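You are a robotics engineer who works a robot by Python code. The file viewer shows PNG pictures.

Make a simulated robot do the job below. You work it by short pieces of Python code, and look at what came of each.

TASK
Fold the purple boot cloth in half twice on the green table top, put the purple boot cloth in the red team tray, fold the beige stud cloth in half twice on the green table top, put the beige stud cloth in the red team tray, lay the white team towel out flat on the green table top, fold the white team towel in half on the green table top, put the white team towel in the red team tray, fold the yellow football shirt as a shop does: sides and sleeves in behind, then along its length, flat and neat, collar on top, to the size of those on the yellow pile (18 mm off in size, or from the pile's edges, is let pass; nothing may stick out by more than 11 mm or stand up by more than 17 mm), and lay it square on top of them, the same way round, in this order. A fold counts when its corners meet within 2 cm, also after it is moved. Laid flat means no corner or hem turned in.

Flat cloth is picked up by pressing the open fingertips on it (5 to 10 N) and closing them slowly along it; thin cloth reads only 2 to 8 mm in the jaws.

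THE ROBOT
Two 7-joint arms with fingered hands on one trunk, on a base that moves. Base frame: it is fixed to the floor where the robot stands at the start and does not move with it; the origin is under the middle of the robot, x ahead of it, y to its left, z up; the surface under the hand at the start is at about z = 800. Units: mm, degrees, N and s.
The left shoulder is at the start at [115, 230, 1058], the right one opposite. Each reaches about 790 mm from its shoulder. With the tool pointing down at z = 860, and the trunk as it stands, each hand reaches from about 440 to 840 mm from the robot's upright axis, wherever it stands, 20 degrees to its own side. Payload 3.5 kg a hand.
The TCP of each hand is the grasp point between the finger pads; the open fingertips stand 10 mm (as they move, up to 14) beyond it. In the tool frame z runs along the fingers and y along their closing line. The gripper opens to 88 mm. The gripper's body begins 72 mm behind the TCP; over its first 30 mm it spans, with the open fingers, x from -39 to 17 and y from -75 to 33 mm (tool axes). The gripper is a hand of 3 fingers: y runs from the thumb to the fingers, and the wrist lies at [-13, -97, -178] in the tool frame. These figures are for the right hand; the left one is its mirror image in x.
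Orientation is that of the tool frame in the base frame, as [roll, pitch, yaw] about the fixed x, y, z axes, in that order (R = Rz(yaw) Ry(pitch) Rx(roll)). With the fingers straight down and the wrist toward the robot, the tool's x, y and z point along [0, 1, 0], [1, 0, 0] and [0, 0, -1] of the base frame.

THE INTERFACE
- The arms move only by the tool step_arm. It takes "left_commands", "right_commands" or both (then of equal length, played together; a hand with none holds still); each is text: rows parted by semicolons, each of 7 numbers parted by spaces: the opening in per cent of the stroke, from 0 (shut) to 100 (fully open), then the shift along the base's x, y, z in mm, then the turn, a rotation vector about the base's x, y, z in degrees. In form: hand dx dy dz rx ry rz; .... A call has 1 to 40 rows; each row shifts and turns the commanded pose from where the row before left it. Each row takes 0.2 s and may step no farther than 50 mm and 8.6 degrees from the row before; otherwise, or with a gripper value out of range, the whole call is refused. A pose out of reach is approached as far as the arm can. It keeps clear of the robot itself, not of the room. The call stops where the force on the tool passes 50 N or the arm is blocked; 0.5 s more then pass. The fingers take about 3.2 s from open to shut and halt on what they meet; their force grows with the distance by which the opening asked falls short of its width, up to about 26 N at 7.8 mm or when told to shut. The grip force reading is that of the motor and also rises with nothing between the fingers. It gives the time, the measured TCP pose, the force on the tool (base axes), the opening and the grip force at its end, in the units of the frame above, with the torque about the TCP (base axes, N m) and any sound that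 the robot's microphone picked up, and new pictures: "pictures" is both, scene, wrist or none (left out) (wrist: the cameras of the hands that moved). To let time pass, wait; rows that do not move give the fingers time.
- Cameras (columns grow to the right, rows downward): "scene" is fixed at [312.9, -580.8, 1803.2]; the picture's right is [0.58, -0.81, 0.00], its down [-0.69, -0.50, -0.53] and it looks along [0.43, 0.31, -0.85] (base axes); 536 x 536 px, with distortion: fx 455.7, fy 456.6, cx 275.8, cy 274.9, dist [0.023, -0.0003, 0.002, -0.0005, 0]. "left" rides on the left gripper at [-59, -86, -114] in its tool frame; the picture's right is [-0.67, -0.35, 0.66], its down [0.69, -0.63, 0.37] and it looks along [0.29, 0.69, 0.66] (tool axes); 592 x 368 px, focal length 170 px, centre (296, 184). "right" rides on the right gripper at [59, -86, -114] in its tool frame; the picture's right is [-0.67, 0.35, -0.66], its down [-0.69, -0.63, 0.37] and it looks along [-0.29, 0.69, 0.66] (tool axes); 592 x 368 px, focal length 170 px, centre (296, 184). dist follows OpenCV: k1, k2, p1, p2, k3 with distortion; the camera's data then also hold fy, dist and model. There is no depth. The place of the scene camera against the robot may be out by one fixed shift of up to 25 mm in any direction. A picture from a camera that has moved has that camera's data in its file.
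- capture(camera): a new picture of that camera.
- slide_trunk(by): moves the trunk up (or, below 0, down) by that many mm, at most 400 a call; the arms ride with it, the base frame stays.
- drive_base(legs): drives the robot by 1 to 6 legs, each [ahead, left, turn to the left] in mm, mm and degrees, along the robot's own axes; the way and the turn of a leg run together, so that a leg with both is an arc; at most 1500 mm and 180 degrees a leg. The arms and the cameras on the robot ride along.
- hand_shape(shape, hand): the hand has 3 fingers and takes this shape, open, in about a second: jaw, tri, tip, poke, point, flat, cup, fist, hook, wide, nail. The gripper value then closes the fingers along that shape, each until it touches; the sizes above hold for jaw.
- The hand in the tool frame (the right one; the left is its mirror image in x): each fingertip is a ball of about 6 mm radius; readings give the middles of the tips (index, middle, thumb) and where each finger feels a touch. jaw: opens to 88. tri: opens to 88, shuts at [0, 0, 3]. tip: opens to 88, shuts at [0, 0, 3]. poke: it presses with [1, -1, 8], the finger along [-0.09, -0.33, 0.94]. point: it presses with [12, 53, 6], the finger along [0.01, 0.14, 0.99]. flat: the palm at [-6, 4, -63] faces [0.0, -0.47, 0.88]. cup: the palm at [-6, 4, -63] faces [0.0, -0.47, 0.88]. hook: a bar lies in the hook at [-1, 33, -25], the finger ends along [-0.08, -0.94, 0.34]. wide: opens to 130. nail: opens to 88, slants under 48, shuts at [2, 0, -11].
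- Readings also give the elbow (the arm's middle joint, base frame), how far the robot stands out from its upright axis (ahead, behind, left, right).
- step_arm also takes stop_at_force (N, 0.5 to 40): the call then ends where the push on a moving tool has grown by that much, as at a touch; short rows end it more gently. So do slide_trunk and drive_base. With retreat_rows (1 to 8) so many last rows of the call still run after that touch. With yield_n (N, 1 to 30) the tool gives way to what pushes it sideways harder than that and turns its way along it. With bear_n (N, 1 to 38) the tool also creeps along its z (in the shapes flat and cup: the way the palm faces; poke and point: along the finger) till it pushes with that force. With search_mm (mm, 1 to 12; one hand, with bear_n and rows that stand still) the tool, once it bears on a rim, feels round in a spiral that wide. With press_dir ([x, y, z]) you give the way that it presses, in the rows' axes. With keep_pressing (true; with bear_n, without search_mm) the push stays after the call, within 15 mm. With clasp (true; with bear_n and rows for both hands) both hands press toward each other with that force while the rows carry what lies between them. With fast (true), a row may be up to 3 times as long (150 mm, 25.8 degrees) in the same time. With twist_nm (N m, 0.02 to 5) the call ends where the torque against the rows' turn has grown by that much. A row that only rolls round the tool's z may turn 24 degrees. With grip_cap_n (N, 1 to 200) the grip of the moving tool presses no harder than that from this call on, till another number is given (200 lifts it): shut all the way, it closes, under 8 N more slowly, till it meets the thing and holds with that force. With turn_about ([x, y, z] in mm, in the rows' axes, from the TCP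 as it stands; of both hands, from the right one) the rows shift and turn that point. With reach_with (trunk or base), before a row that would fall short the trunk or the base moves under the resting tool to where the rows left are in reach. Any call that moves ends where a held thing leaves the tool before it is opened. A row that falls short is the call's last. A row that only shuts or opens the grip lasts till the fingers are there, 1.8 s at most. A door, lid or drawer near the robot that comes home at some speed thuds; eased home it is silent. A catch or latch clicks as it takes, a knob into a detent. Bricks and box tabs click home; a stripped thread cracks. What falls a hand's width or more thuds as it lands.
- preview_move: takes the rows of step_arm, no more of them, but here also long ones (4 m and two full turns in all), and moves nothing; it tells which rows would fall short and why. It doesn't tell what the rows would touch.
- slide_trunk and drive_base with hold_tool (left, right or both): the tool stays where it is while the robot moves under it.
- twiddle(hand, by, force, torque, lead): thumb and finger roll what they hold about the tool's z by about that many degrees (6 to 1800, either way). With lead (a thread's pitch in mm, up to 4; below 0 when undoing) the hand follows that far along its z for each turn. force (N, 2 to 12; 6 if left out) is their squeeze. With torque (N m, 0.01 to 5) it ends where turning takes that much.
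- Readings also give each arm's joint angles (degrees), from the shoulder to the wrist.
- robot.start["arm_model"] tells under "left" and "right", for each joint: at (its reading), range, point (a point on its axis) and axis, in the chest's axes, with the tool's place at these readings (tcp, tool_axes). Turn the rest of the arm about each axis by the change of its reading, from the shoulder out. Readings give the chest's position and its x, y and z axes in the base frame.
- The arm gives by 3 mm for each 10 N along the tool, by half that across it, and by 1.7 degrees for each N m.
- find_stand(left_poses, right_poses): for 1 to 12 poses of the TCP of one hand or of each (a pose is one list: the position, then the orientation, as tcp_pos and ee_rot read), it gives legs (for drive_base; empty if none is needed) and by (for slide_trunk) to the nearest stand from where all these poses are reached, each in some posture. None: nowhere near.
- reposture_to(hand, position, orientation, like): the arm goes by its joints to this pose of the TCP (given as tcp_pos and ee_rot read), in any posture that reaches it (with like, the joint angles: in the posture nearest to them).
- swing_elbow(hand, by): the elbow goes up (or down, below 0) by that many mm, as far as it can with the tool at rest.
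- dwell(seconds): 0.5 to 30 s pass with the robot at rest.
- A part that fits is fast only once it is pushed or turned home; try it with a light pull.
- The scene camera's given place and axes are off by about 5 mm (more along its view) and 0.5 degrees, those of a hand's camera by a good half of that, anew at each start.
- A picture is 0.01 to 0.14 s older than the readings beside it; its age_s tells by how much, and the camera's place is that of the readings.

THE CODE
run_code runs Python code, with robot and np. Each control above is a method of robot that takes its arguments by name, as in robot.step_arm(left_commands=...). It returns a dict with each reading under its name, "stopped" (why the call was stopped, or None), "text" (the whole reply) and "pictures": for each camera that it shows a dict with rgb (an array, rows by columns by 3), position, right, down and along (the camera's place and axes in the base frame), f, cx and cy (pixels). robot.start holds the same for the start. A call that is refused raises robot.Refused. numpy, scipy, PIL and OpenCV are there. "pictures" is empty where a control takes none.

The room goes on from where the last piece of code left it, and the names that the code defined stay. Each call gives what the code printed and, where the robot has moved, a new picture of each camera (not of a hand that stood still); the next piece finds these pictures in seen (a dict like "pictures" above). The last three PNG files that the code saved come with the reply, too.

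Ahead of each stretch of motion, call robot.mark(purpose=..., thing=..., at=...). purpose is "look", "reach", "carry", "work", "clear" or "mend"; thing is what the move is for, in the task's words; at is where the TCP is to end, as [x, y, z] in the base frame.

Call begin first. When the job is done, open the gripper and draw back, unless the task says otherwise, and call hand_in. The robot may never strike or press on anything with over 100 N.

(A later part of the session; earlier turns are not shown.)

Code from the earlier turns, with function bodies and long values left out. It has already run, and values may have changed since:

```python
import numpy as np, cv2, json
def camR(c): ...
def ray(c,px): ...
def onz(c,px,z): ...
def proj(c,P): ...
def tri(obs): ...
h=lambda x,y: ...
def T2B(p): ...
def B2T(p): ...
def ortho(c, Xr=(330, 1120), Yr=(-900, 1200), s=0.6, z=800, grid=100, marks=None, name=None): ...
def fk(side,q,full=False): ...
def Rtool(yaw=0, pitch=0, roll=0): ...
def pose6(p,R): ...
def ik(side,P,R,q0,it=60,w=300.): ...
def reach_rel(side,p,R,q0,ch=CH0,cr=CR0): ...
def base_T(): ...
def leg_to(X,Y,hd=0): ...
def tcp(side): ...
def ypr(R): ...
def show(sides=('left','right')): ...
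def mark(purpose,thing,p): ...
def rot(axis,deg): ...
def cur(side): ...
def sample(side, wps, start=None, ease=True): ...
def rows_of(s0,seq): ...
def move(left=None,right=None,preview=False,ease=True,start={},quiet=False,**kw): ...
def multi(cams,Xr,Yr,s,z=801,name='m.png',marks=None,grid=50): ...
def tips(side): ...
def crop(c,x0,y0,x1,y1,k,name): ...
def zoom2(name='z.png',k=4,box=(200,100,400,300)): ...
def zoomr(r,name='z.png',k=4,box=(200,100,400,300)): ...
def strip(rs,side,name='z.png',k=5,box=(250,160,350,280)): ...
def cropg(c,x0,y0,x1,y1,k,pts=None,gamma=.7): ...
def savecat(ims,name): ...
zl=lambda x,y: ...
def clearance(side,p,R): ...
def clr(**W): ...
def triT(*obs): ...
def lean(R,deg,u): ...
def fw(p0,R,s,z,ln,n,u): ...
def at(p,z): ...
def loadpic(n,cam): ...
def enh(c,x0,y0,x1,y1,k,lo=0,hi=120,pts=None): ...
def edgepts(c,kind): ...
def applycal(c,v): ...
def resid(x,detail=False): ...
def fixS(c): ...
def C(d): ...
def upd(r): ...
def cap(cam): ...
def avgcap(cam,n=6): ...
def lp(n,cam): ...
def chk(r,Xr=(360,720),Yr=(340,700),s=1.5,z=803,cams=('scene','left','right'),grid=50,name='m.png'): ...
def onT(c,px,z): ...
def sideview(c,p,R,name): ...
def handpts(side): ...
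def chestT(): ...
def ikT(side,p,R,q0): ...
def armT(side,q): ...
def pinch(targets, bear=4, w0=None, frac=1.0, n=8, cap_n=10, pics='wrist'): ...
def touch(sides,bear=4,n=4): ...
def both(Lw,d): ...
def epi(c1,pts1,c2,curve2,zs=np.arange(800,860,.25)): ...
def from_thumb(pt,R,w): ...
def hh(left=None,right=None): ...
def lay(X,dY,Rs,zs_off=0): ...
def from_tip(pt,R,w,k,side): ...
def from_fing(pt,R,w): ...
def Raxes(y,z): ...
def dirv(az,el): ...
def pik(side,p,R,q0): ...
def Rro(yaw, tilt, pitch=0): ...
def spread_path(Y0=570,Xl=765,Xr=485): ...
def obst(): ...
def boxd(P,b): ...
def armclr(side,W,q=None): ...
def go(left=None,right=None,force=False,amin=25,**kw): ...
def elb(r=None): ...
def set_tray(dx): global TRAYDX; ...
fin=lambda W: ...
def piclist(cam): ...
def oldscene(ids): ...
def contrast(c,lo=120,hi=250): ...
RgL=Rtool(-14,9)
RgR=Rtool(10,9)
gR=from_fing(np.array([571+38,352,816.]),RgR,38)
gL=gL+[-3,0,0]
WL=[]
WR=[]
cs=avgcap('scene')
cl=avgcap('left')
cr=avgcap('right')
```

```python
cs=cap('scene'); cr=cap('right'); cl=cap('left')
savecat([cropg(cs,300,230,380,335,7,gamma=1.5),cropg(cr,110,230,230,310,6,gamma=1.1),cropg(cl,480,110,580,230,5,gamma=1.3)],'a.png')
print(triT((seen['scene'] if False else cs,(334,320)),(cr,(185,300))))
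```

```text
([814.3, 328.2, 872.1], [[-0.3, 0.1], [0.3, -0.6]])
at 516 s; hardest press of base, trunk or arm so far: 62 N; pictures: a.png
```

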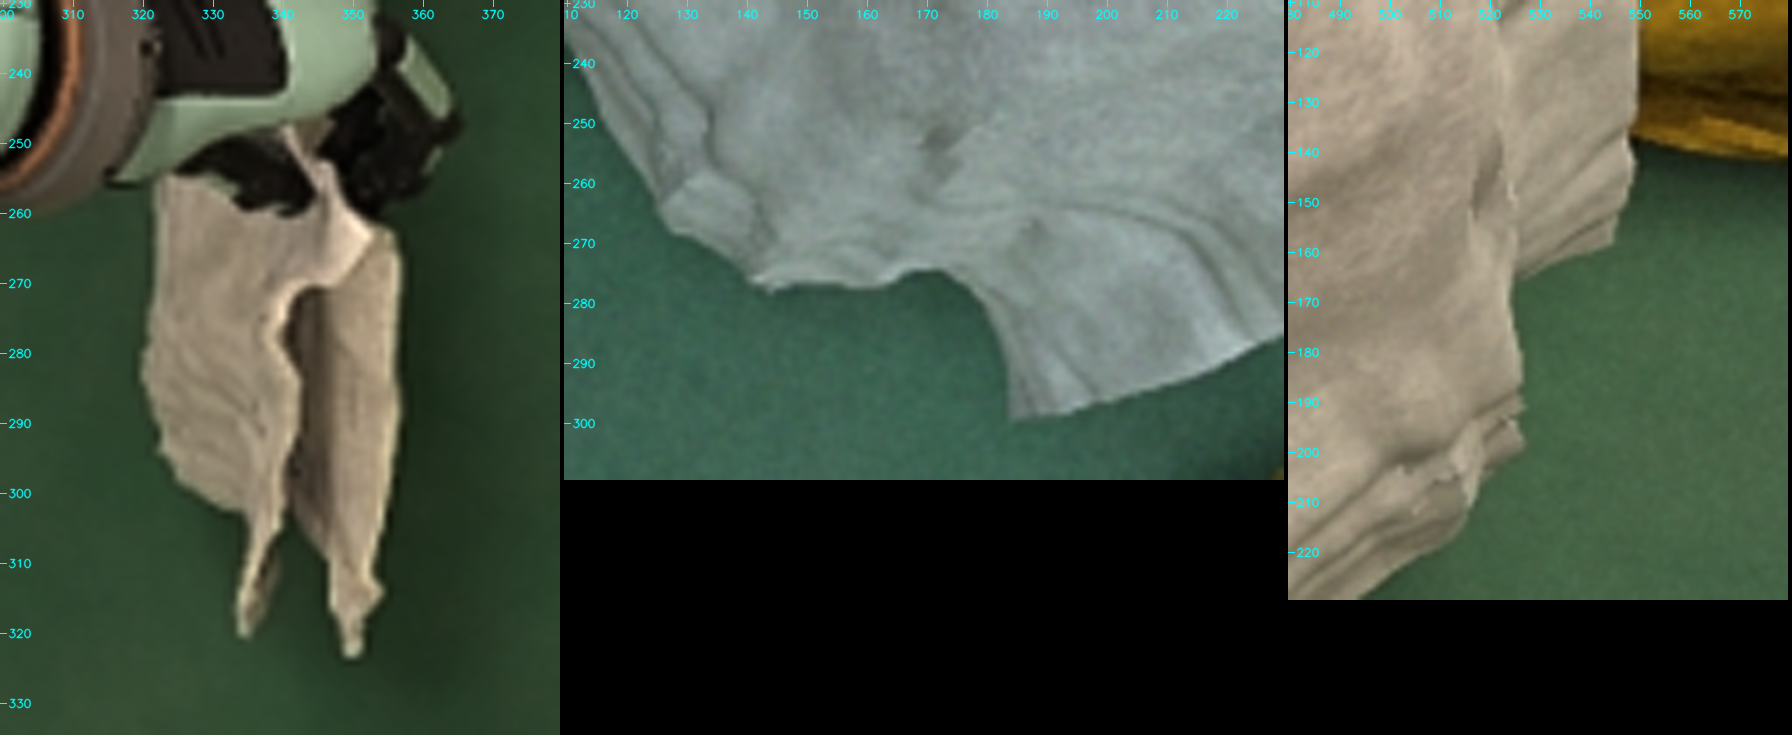

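```python
pl,Rl=tcp('left'); pr,Rr_=tcp('right')
r=go(left=[(2,pl+[4,0,18],Rtool(-12,22),0)],right=[(2,pr+[4,0,18],Rtool(13,22),0)],quiet=True)
r=robot.drive_base(legs=[leg_to(90,464+432,0.4)]); upd(r); show()
cs=cap('scene'); cr=cap('right'); cl=cap('left')
savecat([cropg(cs,280,60,380,220,5,gamma=1.3)],'a.png')
```

```text
left forearm clr (174, 'tray', 0) elbow [ 466.  738. 1080.] ikerr 0.3
right forearm clr (273, 'table', 0) elbow [ 464.  142. 1123.] ikerr 0.3
left clearance (298.6, 'trayR4')
right clearance (328.4, 'table4')
  >> ["left joints allow a turn about the tool's z of: [60.0, -80.0]", "right joints allow a turn about the tool's z of: [80.0, -60.0]", 'hardest press of base, trunk or arm so far: 62 N', 'stops so far: 1']
   elbows [[464.0, 739.0, 1079.0], [462.0, 140.0, 1123.0]]
t 520.2 stopped None base [ 94.5 901.7   0. ] chest z 1131.6
  left [ 816.2  997.5 1121.6] ypr [-12.6  22.1  -0.2] w 6.2 gf 12.4 F [2.5 0.4 0. ] q [80, 24, -16, 72, 53, -90, 46]
  right [ 813.9  775.  1121.7] ypr [12.  22.   0.2] w 8.2 gf 11.9 F [-0.7  0.8  0.6] q [85, 39, -36, 74, 66, -80, 54]
at 521 s; hardest press of base, trunk or arm so far: 62 N; pictures: scene, right, left, a.png
```

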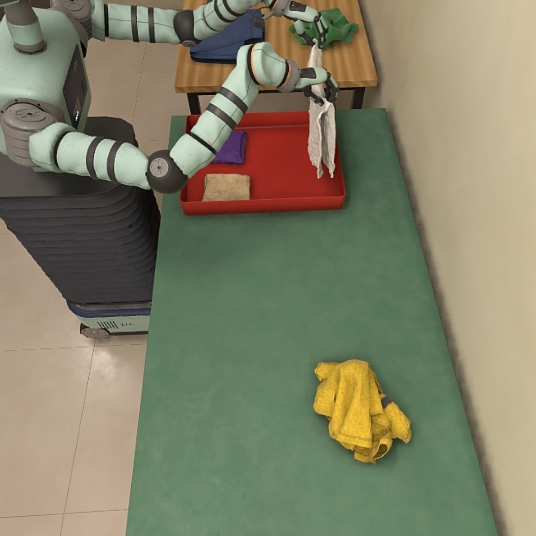

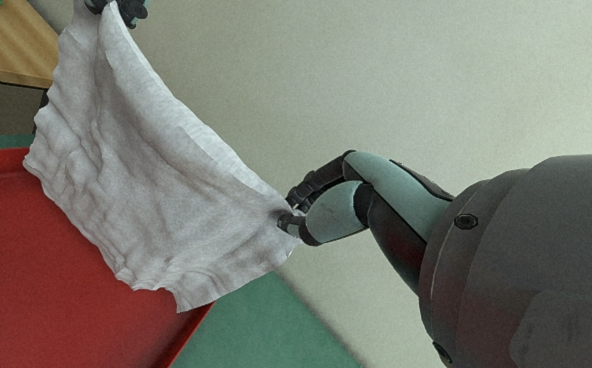

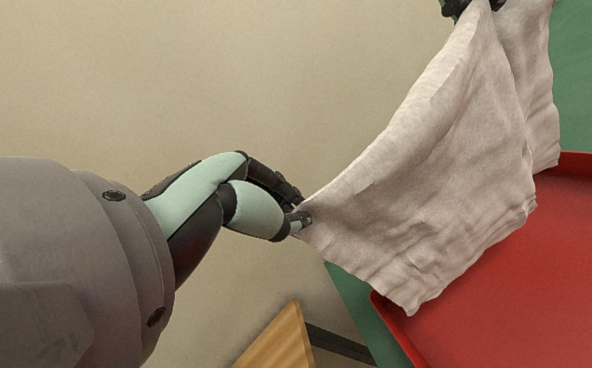

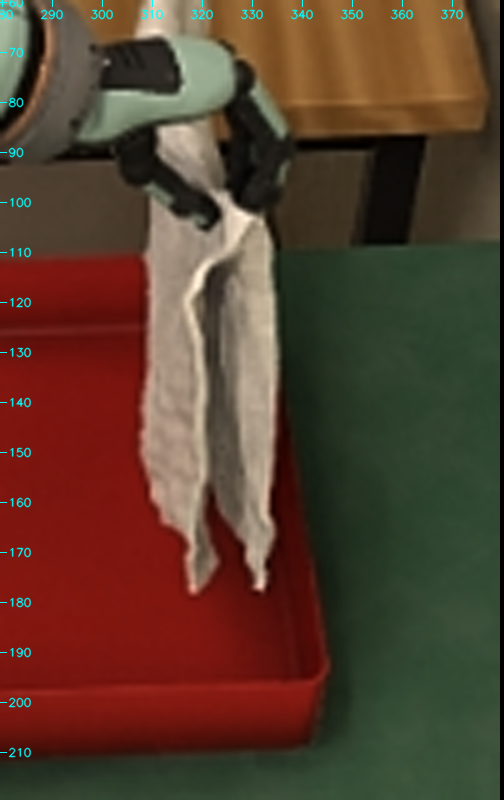

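```python
print(triT((cs,(318.5,178)),(cr,(178,312))), triT((cl,(409,316)),(cr,(24,163))), triT((cl,(559,164)),(cr,(178,312))))
print(onT(cs,(331.5,178),885))
def tray_path(pts):
    WL=[];WR=[]
    for n,X,z,pt in pts:
        WL.append((n,np.array([X,1004,z]),Rtool(-12,pt),0)); WR.append((n,np.array([X,781,z]),Rtool(12,pt),0))
    return WL,WR
A1=[(4,826,1052,24),(5,886,1050,28)]
A2=[(3,874,1026,28),(3,835,990,26),(3,770,935,24),(3,700,872,22),(3,660,838,22),(2,648,828,22)]
WL,WR=tray_path(A1+A2)
for s,W in (('left',WL),('right',WR)): print(armclr(s,W))
clr(left=WL,right=WR); print(hh(WL,WR))
p=move(left=WL,right=WR,preview=True)
```

```text
([819.3, 752.4, 888.2], [[-0.4, 0.2], [0.6, -0.9]]) ([820.0, 1026.3, 881.2], [[-0.2, -0.3], [-0.5, 0.1]]) ([817.0, 752.3, 888.2], [[-1.3, -0.3], [-0.7, 0.8]])
[[856.9 754.2 885. ]]
((29, 'tray', 25), array([ 293., 1231.,  869.]), array([ 29.,  23., -28., 110.,  21., -73.,  55.]), 0.8)
((48, 'tray', 25), array([328., 506., 928.]), array([ 39.,  40., -43., 110.,  23., -70.,  75.]), 0.9)
left clearance (36.6, 'trayL2')
right clearance (32.7, 'trayR2')
hand-hand (110.5, 20)
110.5
left 26 rows, max step [33.7  0.8]
right 26 rows, max step [33.7  0.8]
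every row is in reach
left fingertips at the last pose, as now bent (base frame): [[1189.0, 105.0, 829.0], [1201.0, 113.0, 830.0], [1186.0, 120.0, 826.0]]
right fingertips at the last pose, as now bent (base frame): [[1024.0, -23.0, 829.0], [1016.0, -34.0, 829.0], [1010.0, -17.0, 825.0]]
at 521 s; hardest press of base, trunk or arm so far: 62 N; pictures: scene
```

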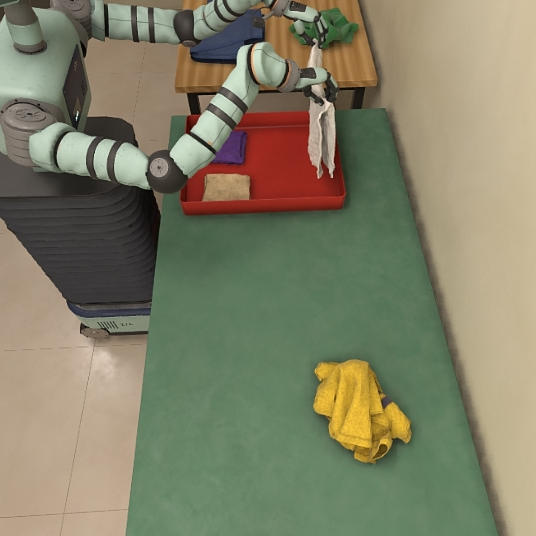

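```python
A1=[(4,824,1055,24),(6,886,1053,28)]
WL,WR=tray_path(A1)
r=go(left=WL,right=WR,pictures='both'); show()
cs=cap('scene'); cr=cap('right'); cl=cap('left')
savecat([cropg(cs,290,80,380,220,6,gamma=1.3),cropg(cr,0,100,260,368,3,gamma=1.0)],'a.png')
```

```text
left forearm clr (155, 'tray', 3) elbow [ 470. 1153. 1073.] ikerr 1.0
right forearm clr (214, 'tray', 6) elbow [ 469.  615. 1101.] ikerr 0.9
left clearance (209.9, 'trayF4')
right clearance (209.9, 'trayF4')
left 10 rows, max step [23.1  0.7]
right 10 rows, max step [23.2  0.7]
t 524.5 stopped None base [ 9.450e+01  9.017e+02 -1.000e-01] chest z 1131.6
  left [ 885.8 1003.  1053.1] ypr [-11.8  28.   -0.1] w 6.2 gf 11.6 F [ 0.1  0.  -0.1] q [80, 22, -20, 53, 41, -60, 33]
  right [ 885.6  780.1 1053.7] ypr [12.1 28.1 -0.1] w 8.2 gf 11.5 F [-0.   1.1  0.6] q [84, 30, -39, 53, 51, -53, 40]
  >> ["left joints allow a turn about the tool's z of: [40.0, -60.0]", "right joints allow a turn about the tool's z of: [60.0, -30.0]", 'hardest press of base, trunk or arm so far: 62 N', 'stops so far: 1']
   elbows [[467.0, 1153.0, 1072.0], [466.0, 610.0, 1100.0]]
t 524.5 stopped None base [ 9.450e+01  9.017e+02 -1.000e-01] chest z 1131.6
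  left [ 885.8 1003.  1053.1] ypr [-11.8  28.   -0.1] w 6.2 gf 11.6 F [ 0.1  0.  -0.1] q [80, 22, -20, 53, 41, -60, 33]
  right [ 885.6  780.1 1053.7] ypr [12.1 28.1 -0.1] w 8.2 gf 11.5 F [-0.   1.1  0.6] q [84, 30, -39, 53, 51, -53, 40]
at 525 s; hardest press of base, trunk or arm so far: 62 N; pictures: scene, right, left, a.png
```

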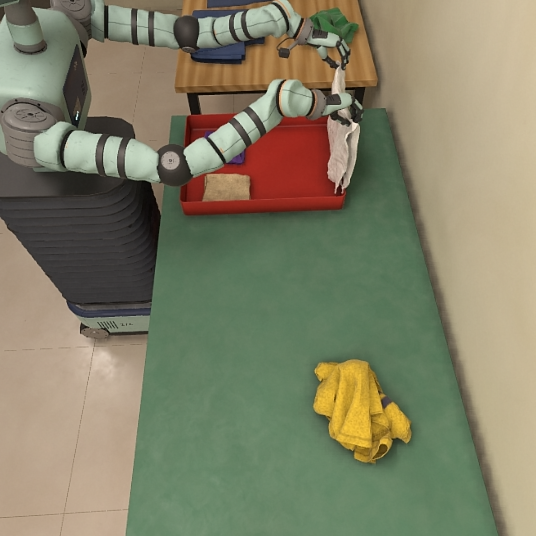

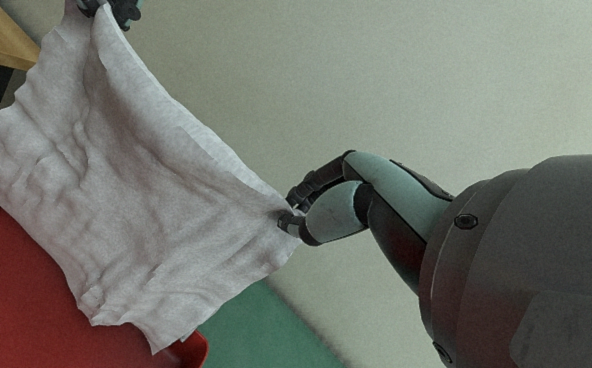

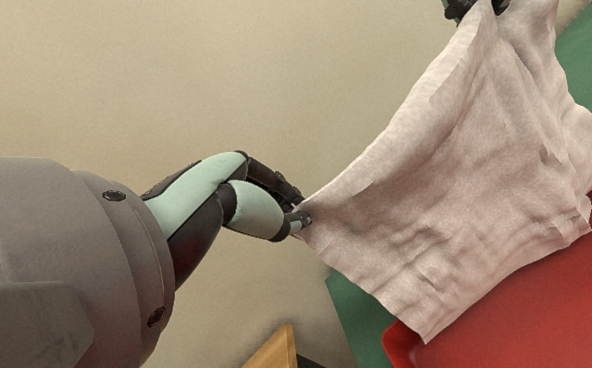

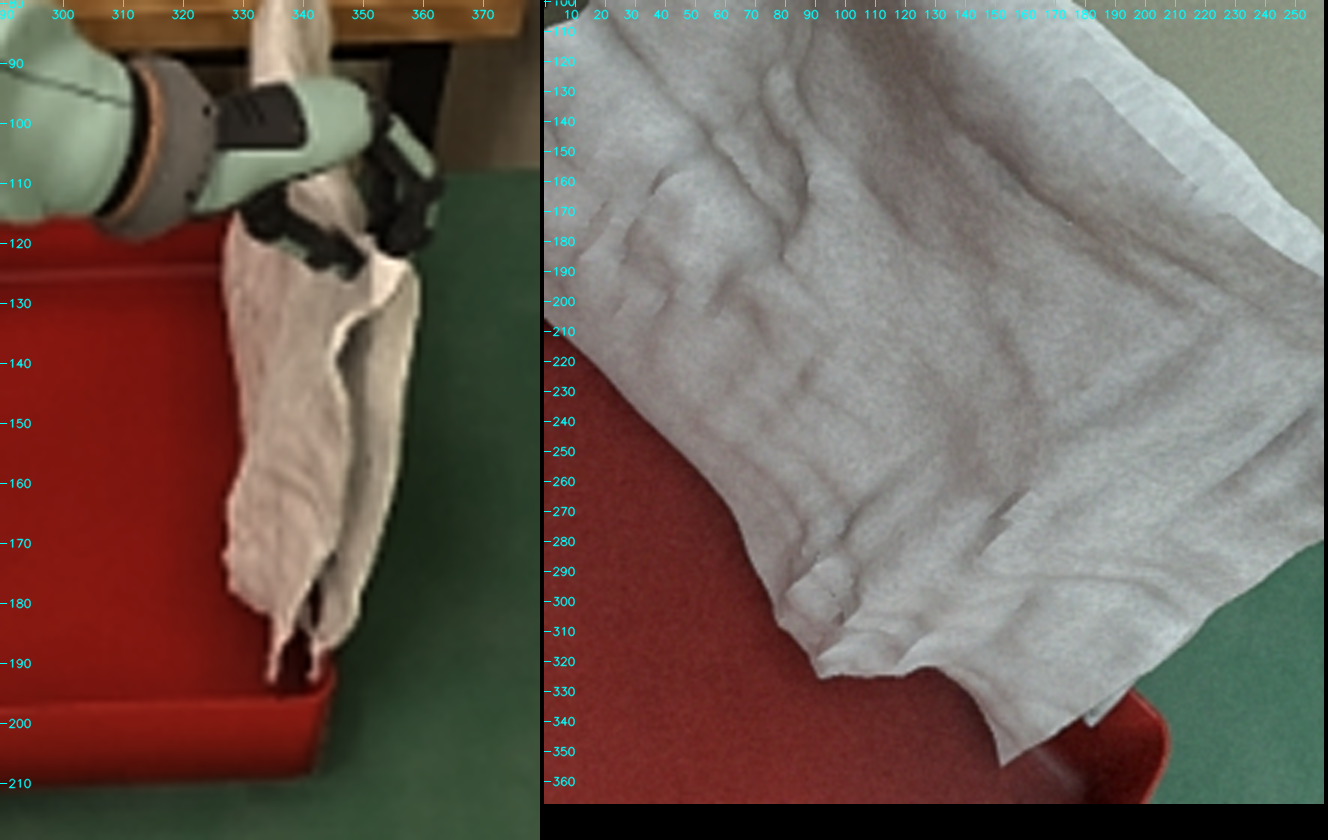

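```python
cs=avgcap('scene'); cr=avgcap('right'); cl=avgcap('left')
print(triT((cs,(335,193)),(cr,(152,354))), triT((cs,(342,193)),(cr,(183,341))))
print(onT(cl,(426,345),815))
savecat([cropg(cs,315,160,360,215,12,gamma=1.0),cropg(cr,130,300,220,368,8,gamma=0.8),cropg(cl,370,290,470,368,6,gamma=1.0)],'a.png')
```

```text
([871.8, 754.2, 821.7], [[-0.6, 0.3], [1.6, -2.2]]) ([888.3, 737.4, 839.8], [[-0.4, 0.2], [0.9, -1.4]])
[[ 879.6 1033.6  815. ]]
at 525 s; hardest press of base, trunk or arm so far: 62 N; pictures: a.png
```

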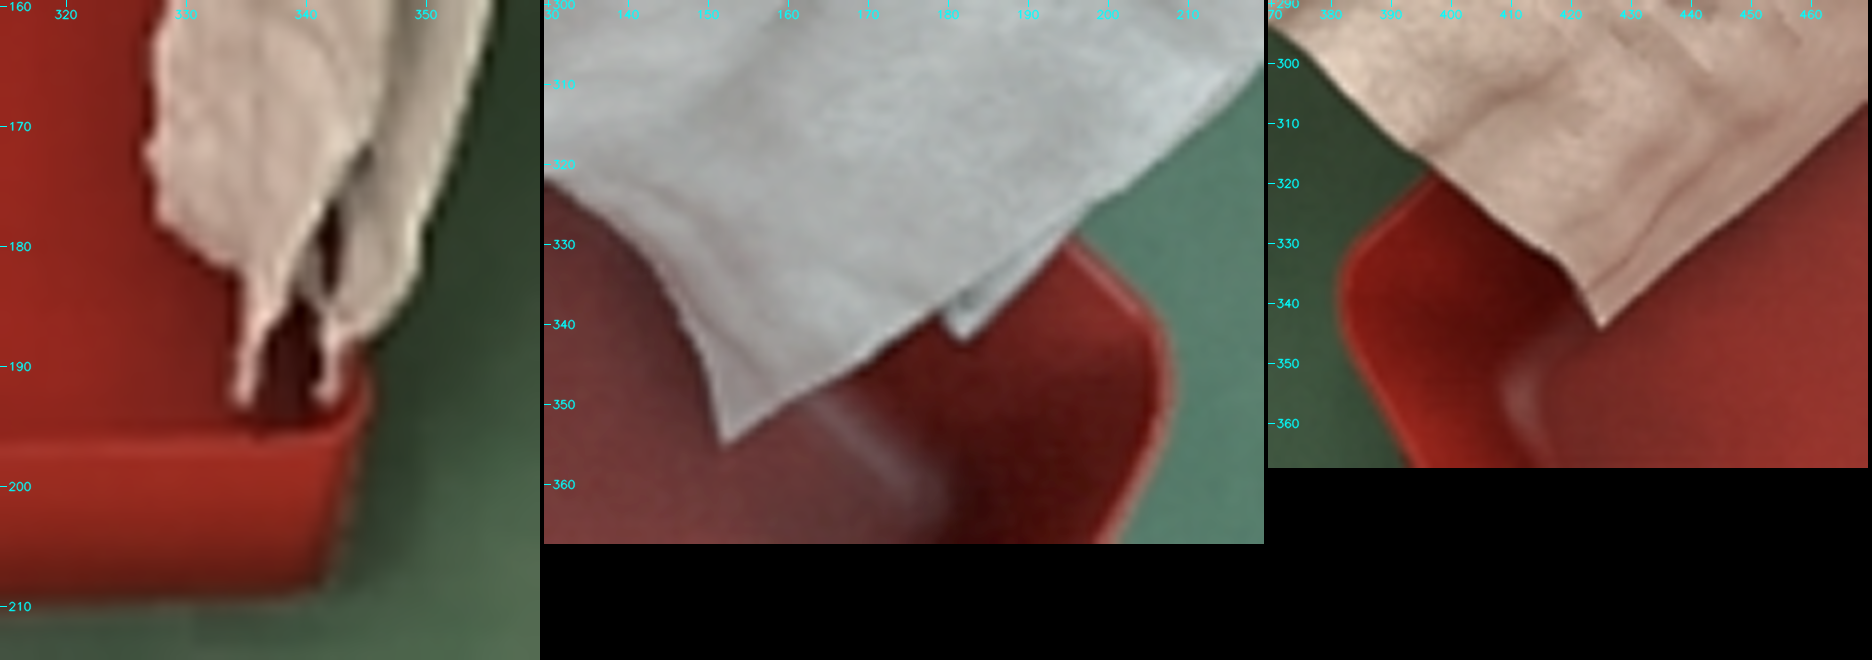

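```python
WL,WR=tray_path([(4,868,1050,26)])
r=go(left=WL,right=WR,pictures='both',quiet=True)
cs=avgcap('scene'); cr=avgcap('right'); cl=avgcap('left')
savecat([cropg(cs,310,150,360,215,12,gamma=1.0),cropg(cr,120,290,220,368,7,gamma=0.8),cropg(cl,370,290,470,368,6,gamma=1.0)],'a.png')
```

```text
left forearm clr (170, 'tray', 3) elbow [ 466. 1160. 1060.] ikerr 0.3
right forearm clr (211, 'tray', 2) elbow [ 465.  602. 1093.] ikerr 0.2
left clearance (210.5, 'trayF4')
right clearance (209.8, 'trayR4')
  >> ["left joints allow a turn about the tool's z of: [50.0, -60.0]", "right joints allow a turn about the tool's z of: [70.0, -40.0]", 'hardest press of base, trunk or arm so far: 62 N', 'stops so far: 1']
   elbows [[463.0, 1162.0, 1058.0], [463.0, 599.0, 1093.0]]
at 528 s; hardest press of base, trunk or arm so far: 62 N; pictures: scene, right, left, a.png
```

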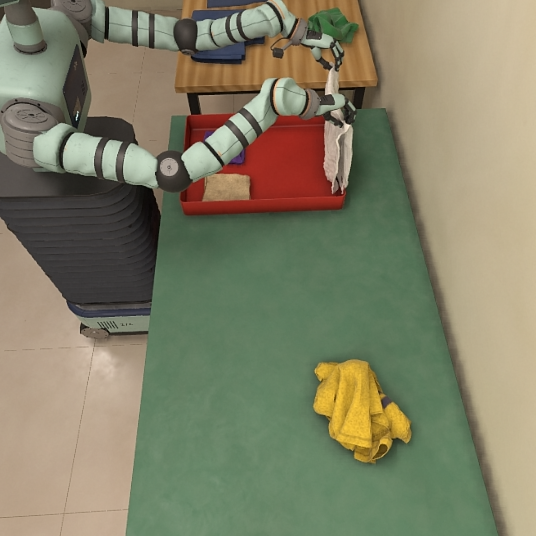

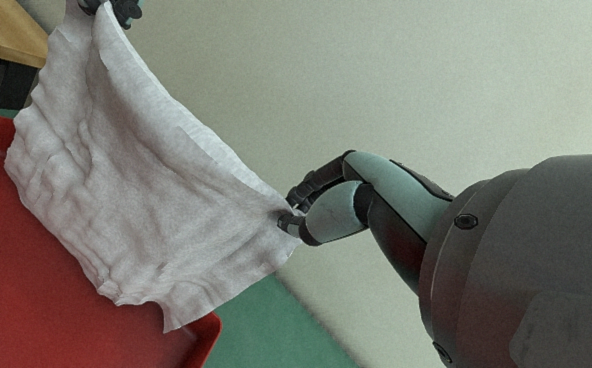

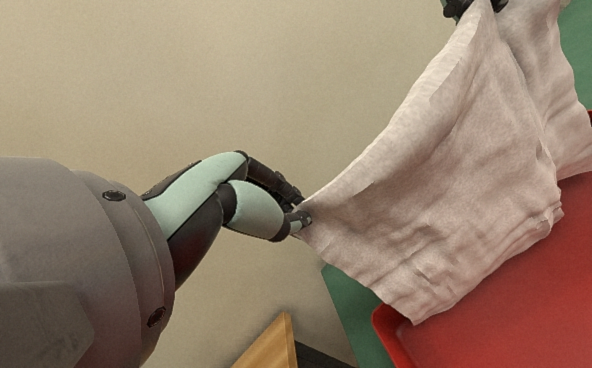

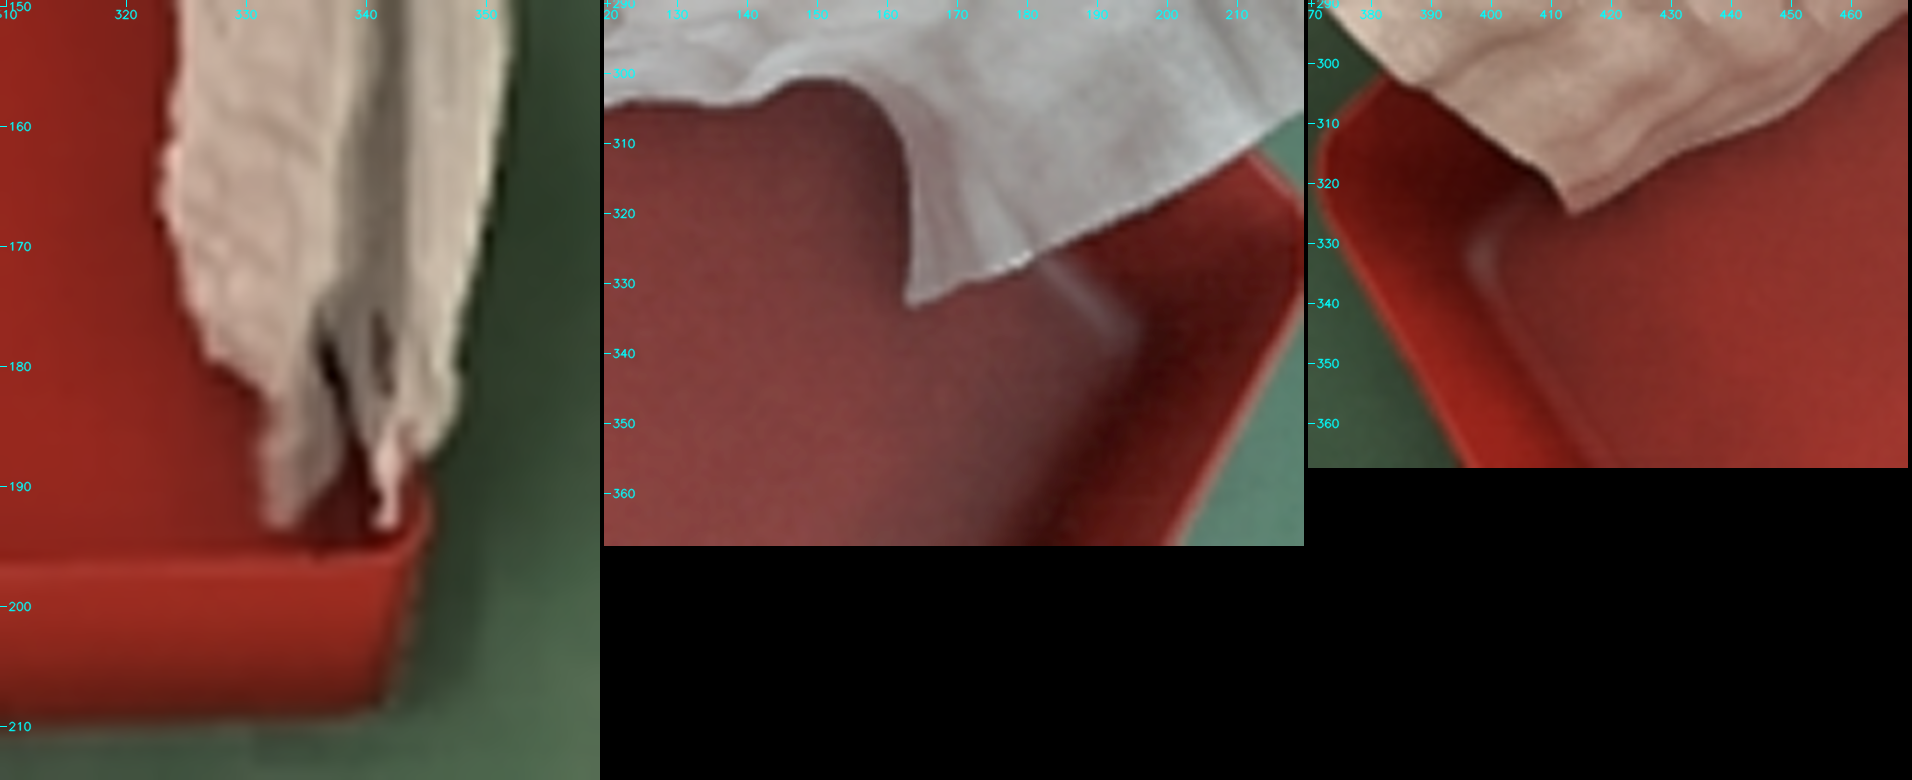

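```python
WL,WR=tray_path([(3,840,1040,25),(3,812,1020,24),(3,775,995,22),(3,725,955,20)])
r=go(left=WL,right=WR,pictures='both',quiet=True); show()
cs=avgcap('scene'); cr=avgcap('right'); cl=avgcap('left')
savecat([cropg(cs,270,100,360,215,8,gamma=1.0)],'a.png')
```

```text
left forearm clr (99, 'tray', 11) elbow [ 394. 1209.  940.] ikerr 0.9
right forearm clr (159, 'table', 11) elbow [ 407.  521. 1009.] ikerr 0.9
left clearance (127.1, 'trayL4')
right clearance (124.1, 'trayR4')
  >> ["left joints allow a turn about the tool's z of: [150.0, -90.0]", "right joints allow a turn about the tool's z of: [110.0, -150.0]", 'hardest press of base, trunk or arm so far: 62 N', 'stops so far: 1']
   elbows [[392.0, 1210.0, 942.0], [406.0, 519.0, 1011.0]]
t 531.3 stopped None base [ 9.450e+01  9.017e+02 -1.000e-01] chest z 1131.4
  left [ 724.4 1003.7  955.7] ypr [-12.   19.7  -0.3] w 6.2 gf 12.1 F [-0.5 -0.5  1.2] q [51, 24, -20, 101, 43, -91, 55]
  right [725.  780.5 955.1] ypr [11.9 19.8  0.2] w 8.2 gf 12.3 F [-0.6  0.2  1.4] q [60, 42, -40, 102, 49, -80, 70]
at 532 s; hardest press of base, trunk or arm so far: 62 N; pictures: scene, right, left, a.png
```

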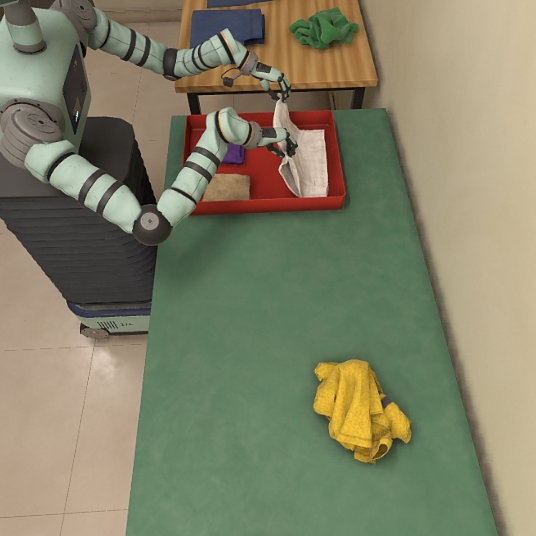

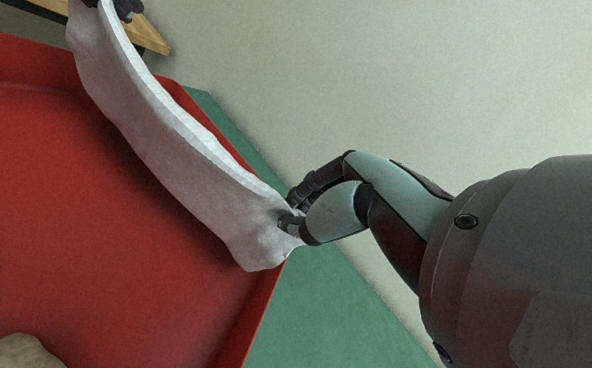

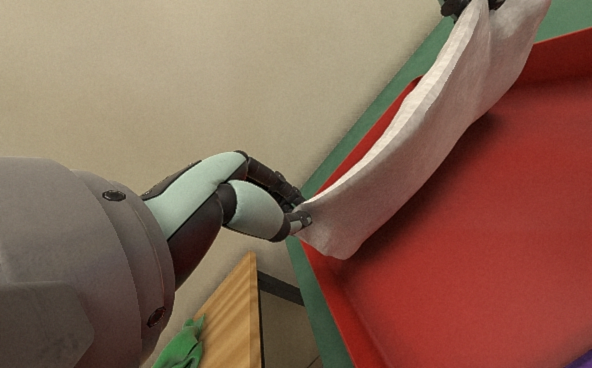

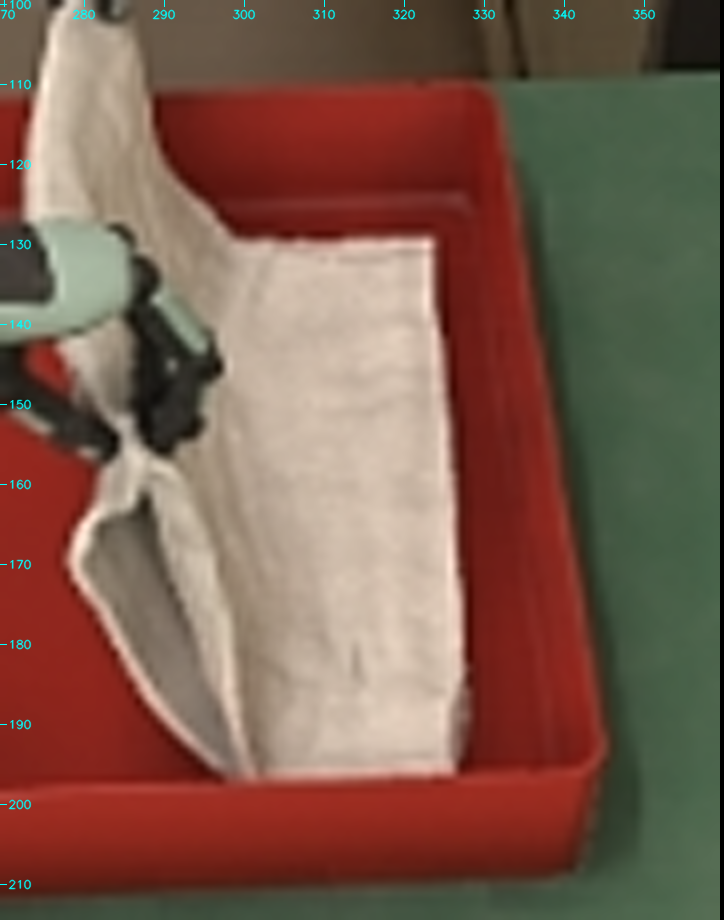

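```python
WL,WR=tray_path([(3,688,906,18),(3,655,860,16),(3,638,832,16)])
WL=[(n,p+[3,0,0],R,g) for n,p,R,g in WL]; WR=[(n,p+[-3,0,0],R,g) for n,p,R,g in WR]
r=go(left=WL,right=WR,pictures='both',quiet=True); show()
cs=avgcap('scene'); cr=avgcap('right'); cl=avgcap('left')
savecat([cropg(cs,230,100,360,215,8,gamma=1.0)],'a.png')
```

```text
left forearm clr (42, 'tray', 8) elbow [ 309. 1232.  878.] ikerr 0.8
right forearm clr (67, 'tray', 8) elbow [342. 500. 945.] ikerr 1.0
left clearance (45.8, 'trayL3')
right clearance (39.4, 'trayR3')
  >> ["left joints allow a turn about the tool's z of: [290.0, -60.0]", "right joints allow a turn about the tool's z of: [90.0, -50.0]", 'hardest press of base, trunk or arm so far: 62 N', 'stops so far: 1']
   elbows [[305.0, 1230.0, 878.0], [341.0, 499.0, 944.0]]
t 533.8 stopped None base [ 9.450e+01  9.017e+02 -1.000e-01] chest z 1132.2
  left [ 640.4 1004.   832.3] ypr [-12.1  16.2   0.3] w 6.2 gf 11.7 F [ 0.8 -1.8 -0.9] q [32, 24, -28, 111, 30, -83, 57]
  right [634.3 781.4 831.7] ypr [11.9 16.  -0.1] w 8.2 gf 12.0 F [ 1.1 -0.7  0.9] q [42, 42, -46, 113, 34, -79, 78]
at 534 s; hardest press of base, trunk or arm so far: 62 N; pictures: scene, right, left, a.png
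```

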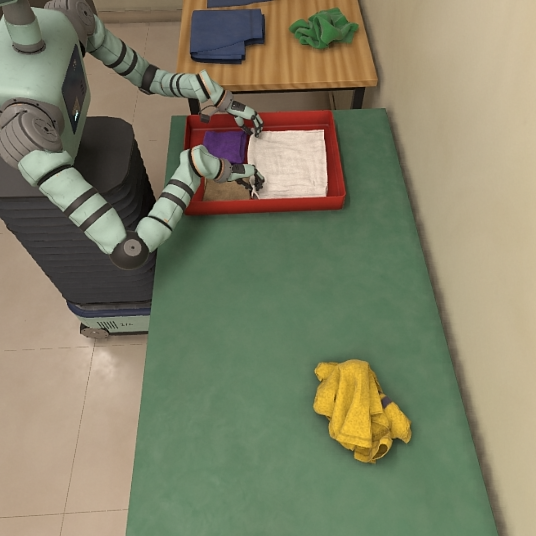

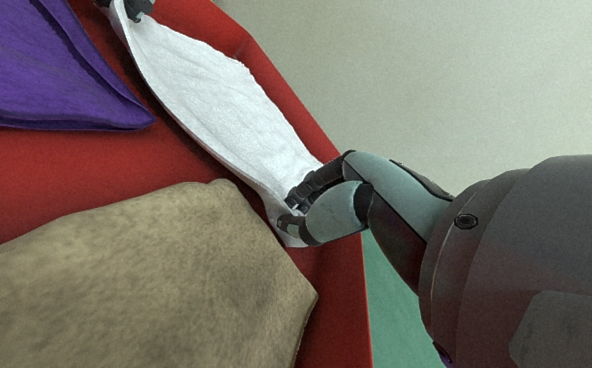

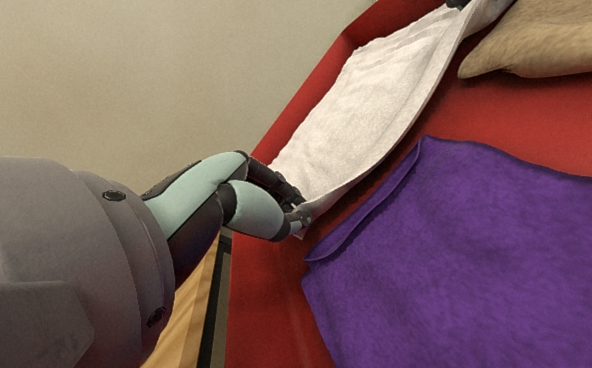

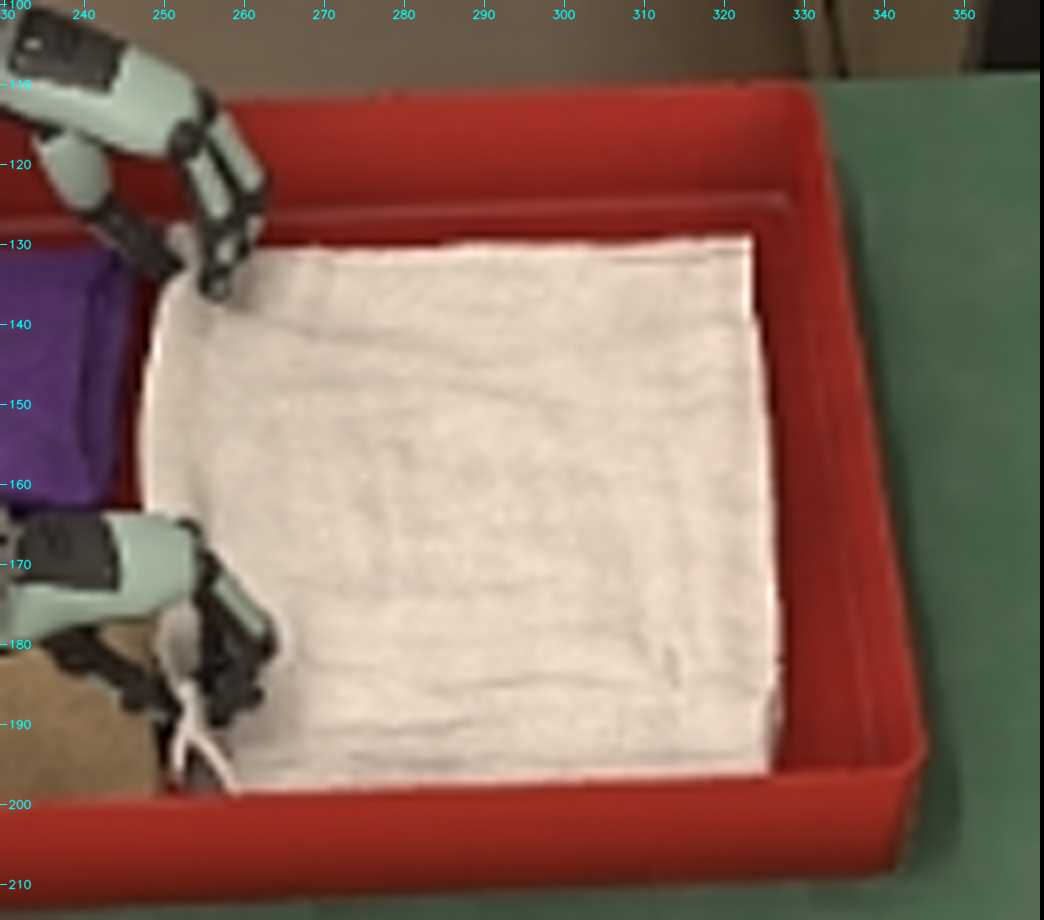

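```python
pl,Rl=tcp('left'); pr,Rr_=tcp('right')
mark('clear','white team towel',[790,730,910])
WL=[(5,pl+[-2,0,3],Rl,(10,30)),(3,pl+[-2,0,55],Rl,30),(6,np.array([815,1060,915.]),Rtool(-12,8),30)]
WR=[(5,pr+[-2,0,5],Rr_,(10,30)),(3,pr+[-2,0,55],Rr_,30),(6,np.array([815,715,915.]),Rtool(12,8),30)]
r=go(left=WL,right=WR,pictures='both',quiet=True); show()
cs=avgcap('scene'); cr=avgcap('right'); cl=avgcap('left')
multi([cs,cl,cr],(580,900),(700,1090),1.5,z=812)
savecat([cropg(cl,280,150,420,290,6,gamma=1.3),cropg(cr,172,150,312,290,6,gamma=1.0)],'a.png')
```

```text
left forearm clr (41, 'tray', 1) elbow [ 438. 1192. 1005.] ikerr 1.0
right forearm clr (67, 'tray', 1) elbow [ 439.  560. 1047.] ikerr 0.7
left clearance (46.1, 'trayL3')
right clearance (39.9, 'trayR3')
  >> ["left joints allow a turn about the tool's z of: [50.0, -70.0]", "right joints allow a turn about the tool's z of: [80.0, -50.0]", 'hardest press of base, trunk or arm so far: 62 N', 'stops so far: 1']
   elbows [[437.0, 1195.0, 1003.0], [438.0, 555.0, 1044.0]]
t 538.0 stopped None base [ 9.450e+01  9.017e+02 -1.000e-01] chest z 1131.4
  left [ 815.5 1060.6  915.3] ypr [-12.1   8.    0.1] w 28.9 gf 0.1 F [0.9 0.8 0.4] q [65, 25, -18, 64, 52, -78, 34]
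  right [815.  715.1 915.6] ypr [12.2  8.2  0. ] w 28.5 gf 0.1 F [0.1 0.7 0.8] q [70, 37, -40, 64, 65, -67, 40]
at 538 s; hardest press of base, trunk or arm so far: 62 N; pictures: scene, right, left, m.png, a.png
```

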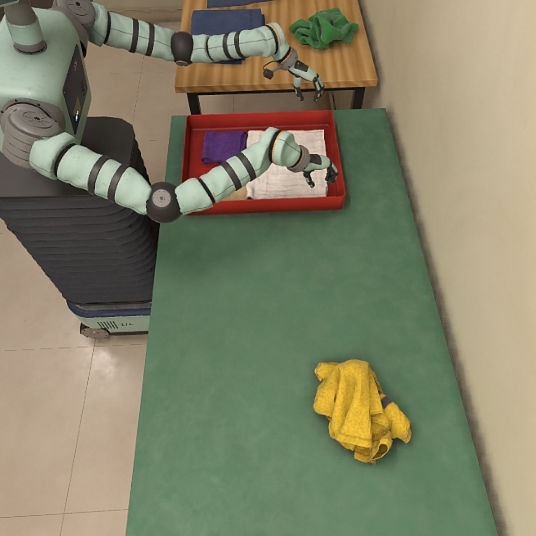

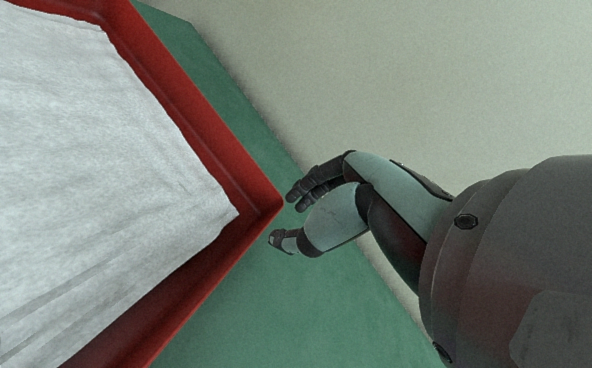

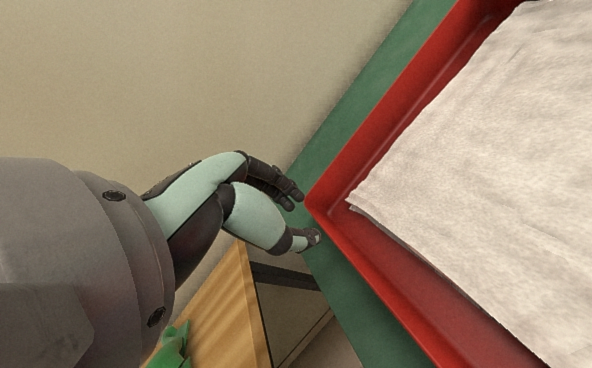

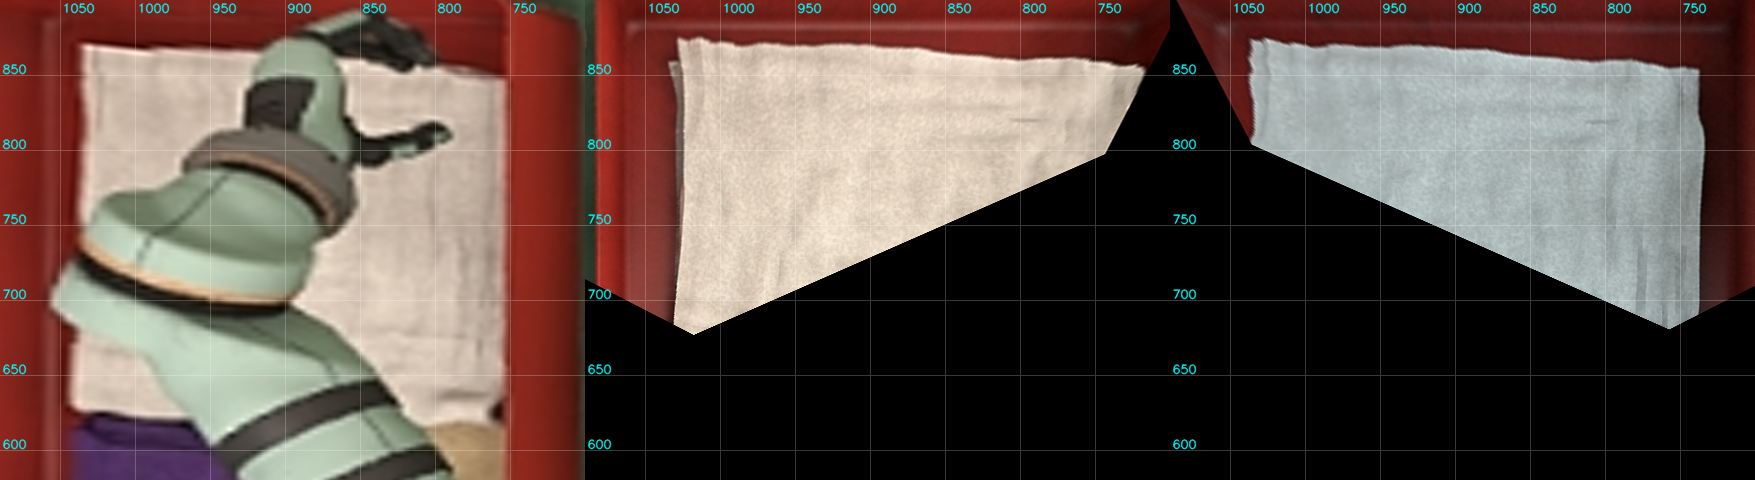

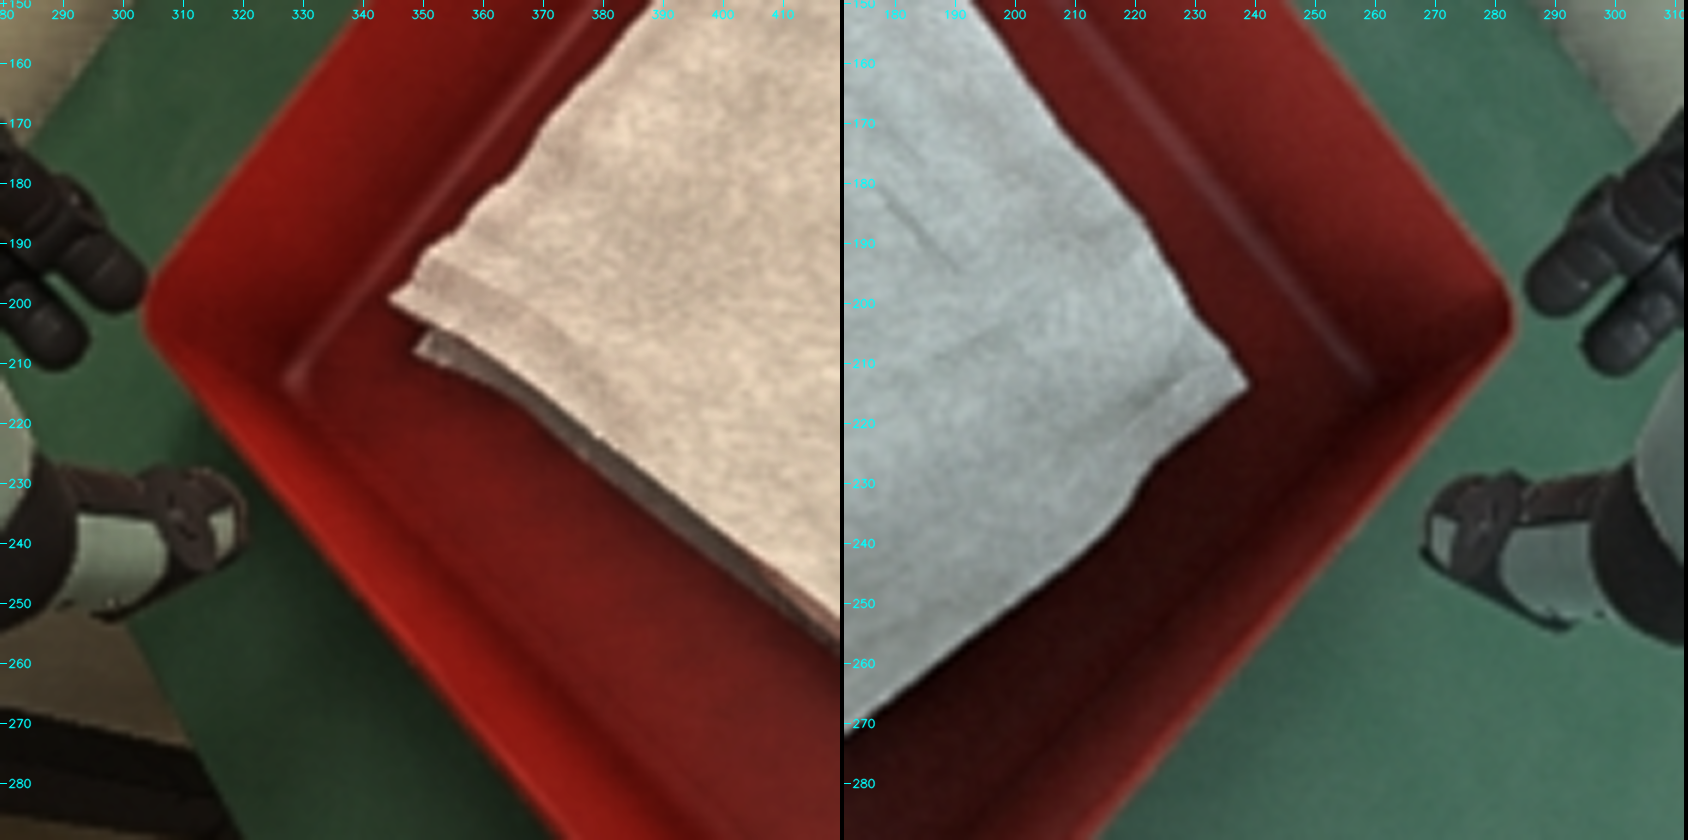

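```python
savecat([cropg(cl,495,0,560,30,12,gamma=1.3),cropg(cr,80,10,130,50,12,gamma=1.0),cropg(cs,310,120,335,145,20,gamma=1.5)],'a.png')
for z in (810,815,820): print(z,'UL',onT(cl,(344.5,199),z),'LL',onT(cl,(348.5,208),z),'UR',onT(cr,(238.7,213.5),z),'sceneUL',onT(cs,(323.5,129.3),z))
print(triT((cl,(344.5,199)),(cs,(323.5,129.3))))
print(proj(cl,onT(cr,(238.7,213.5),810)),proj(cl,onT(cr,(238.7,213.5),820)))
```

```text
810 UL [[ 876.  1027.5  810. ]] LL [[ 860.2 1034.1  810. ]] UR [[854.9 737.7 810. ]] sceneUL [[ 871.  1036.3  810. ]]
815 UL [[ 871.8 1027.4  815. ]] LL [[ 856.4 1033.8  815. ]] UR [[851.3 738.  815. ]] sceneUL [[ 870.  1030.6  815. ]]
820 UL [[ 867.6 1027.3  820. ]] LL [[ 852.6 1033.6  820. ]] UR [[847.7 738.3 820. ]] sceneUL [[ 868.9 1024.9  820. ]]
([869.4, 1027.4, 817.8], [[0.0, 0.0], [0.0, -0.0]])
[[-10000. -10000.]] [[-10000. -10000.]]
at 538 s; hardest press of base, trunk or arm so far: 62 N; pictures: a.png
```

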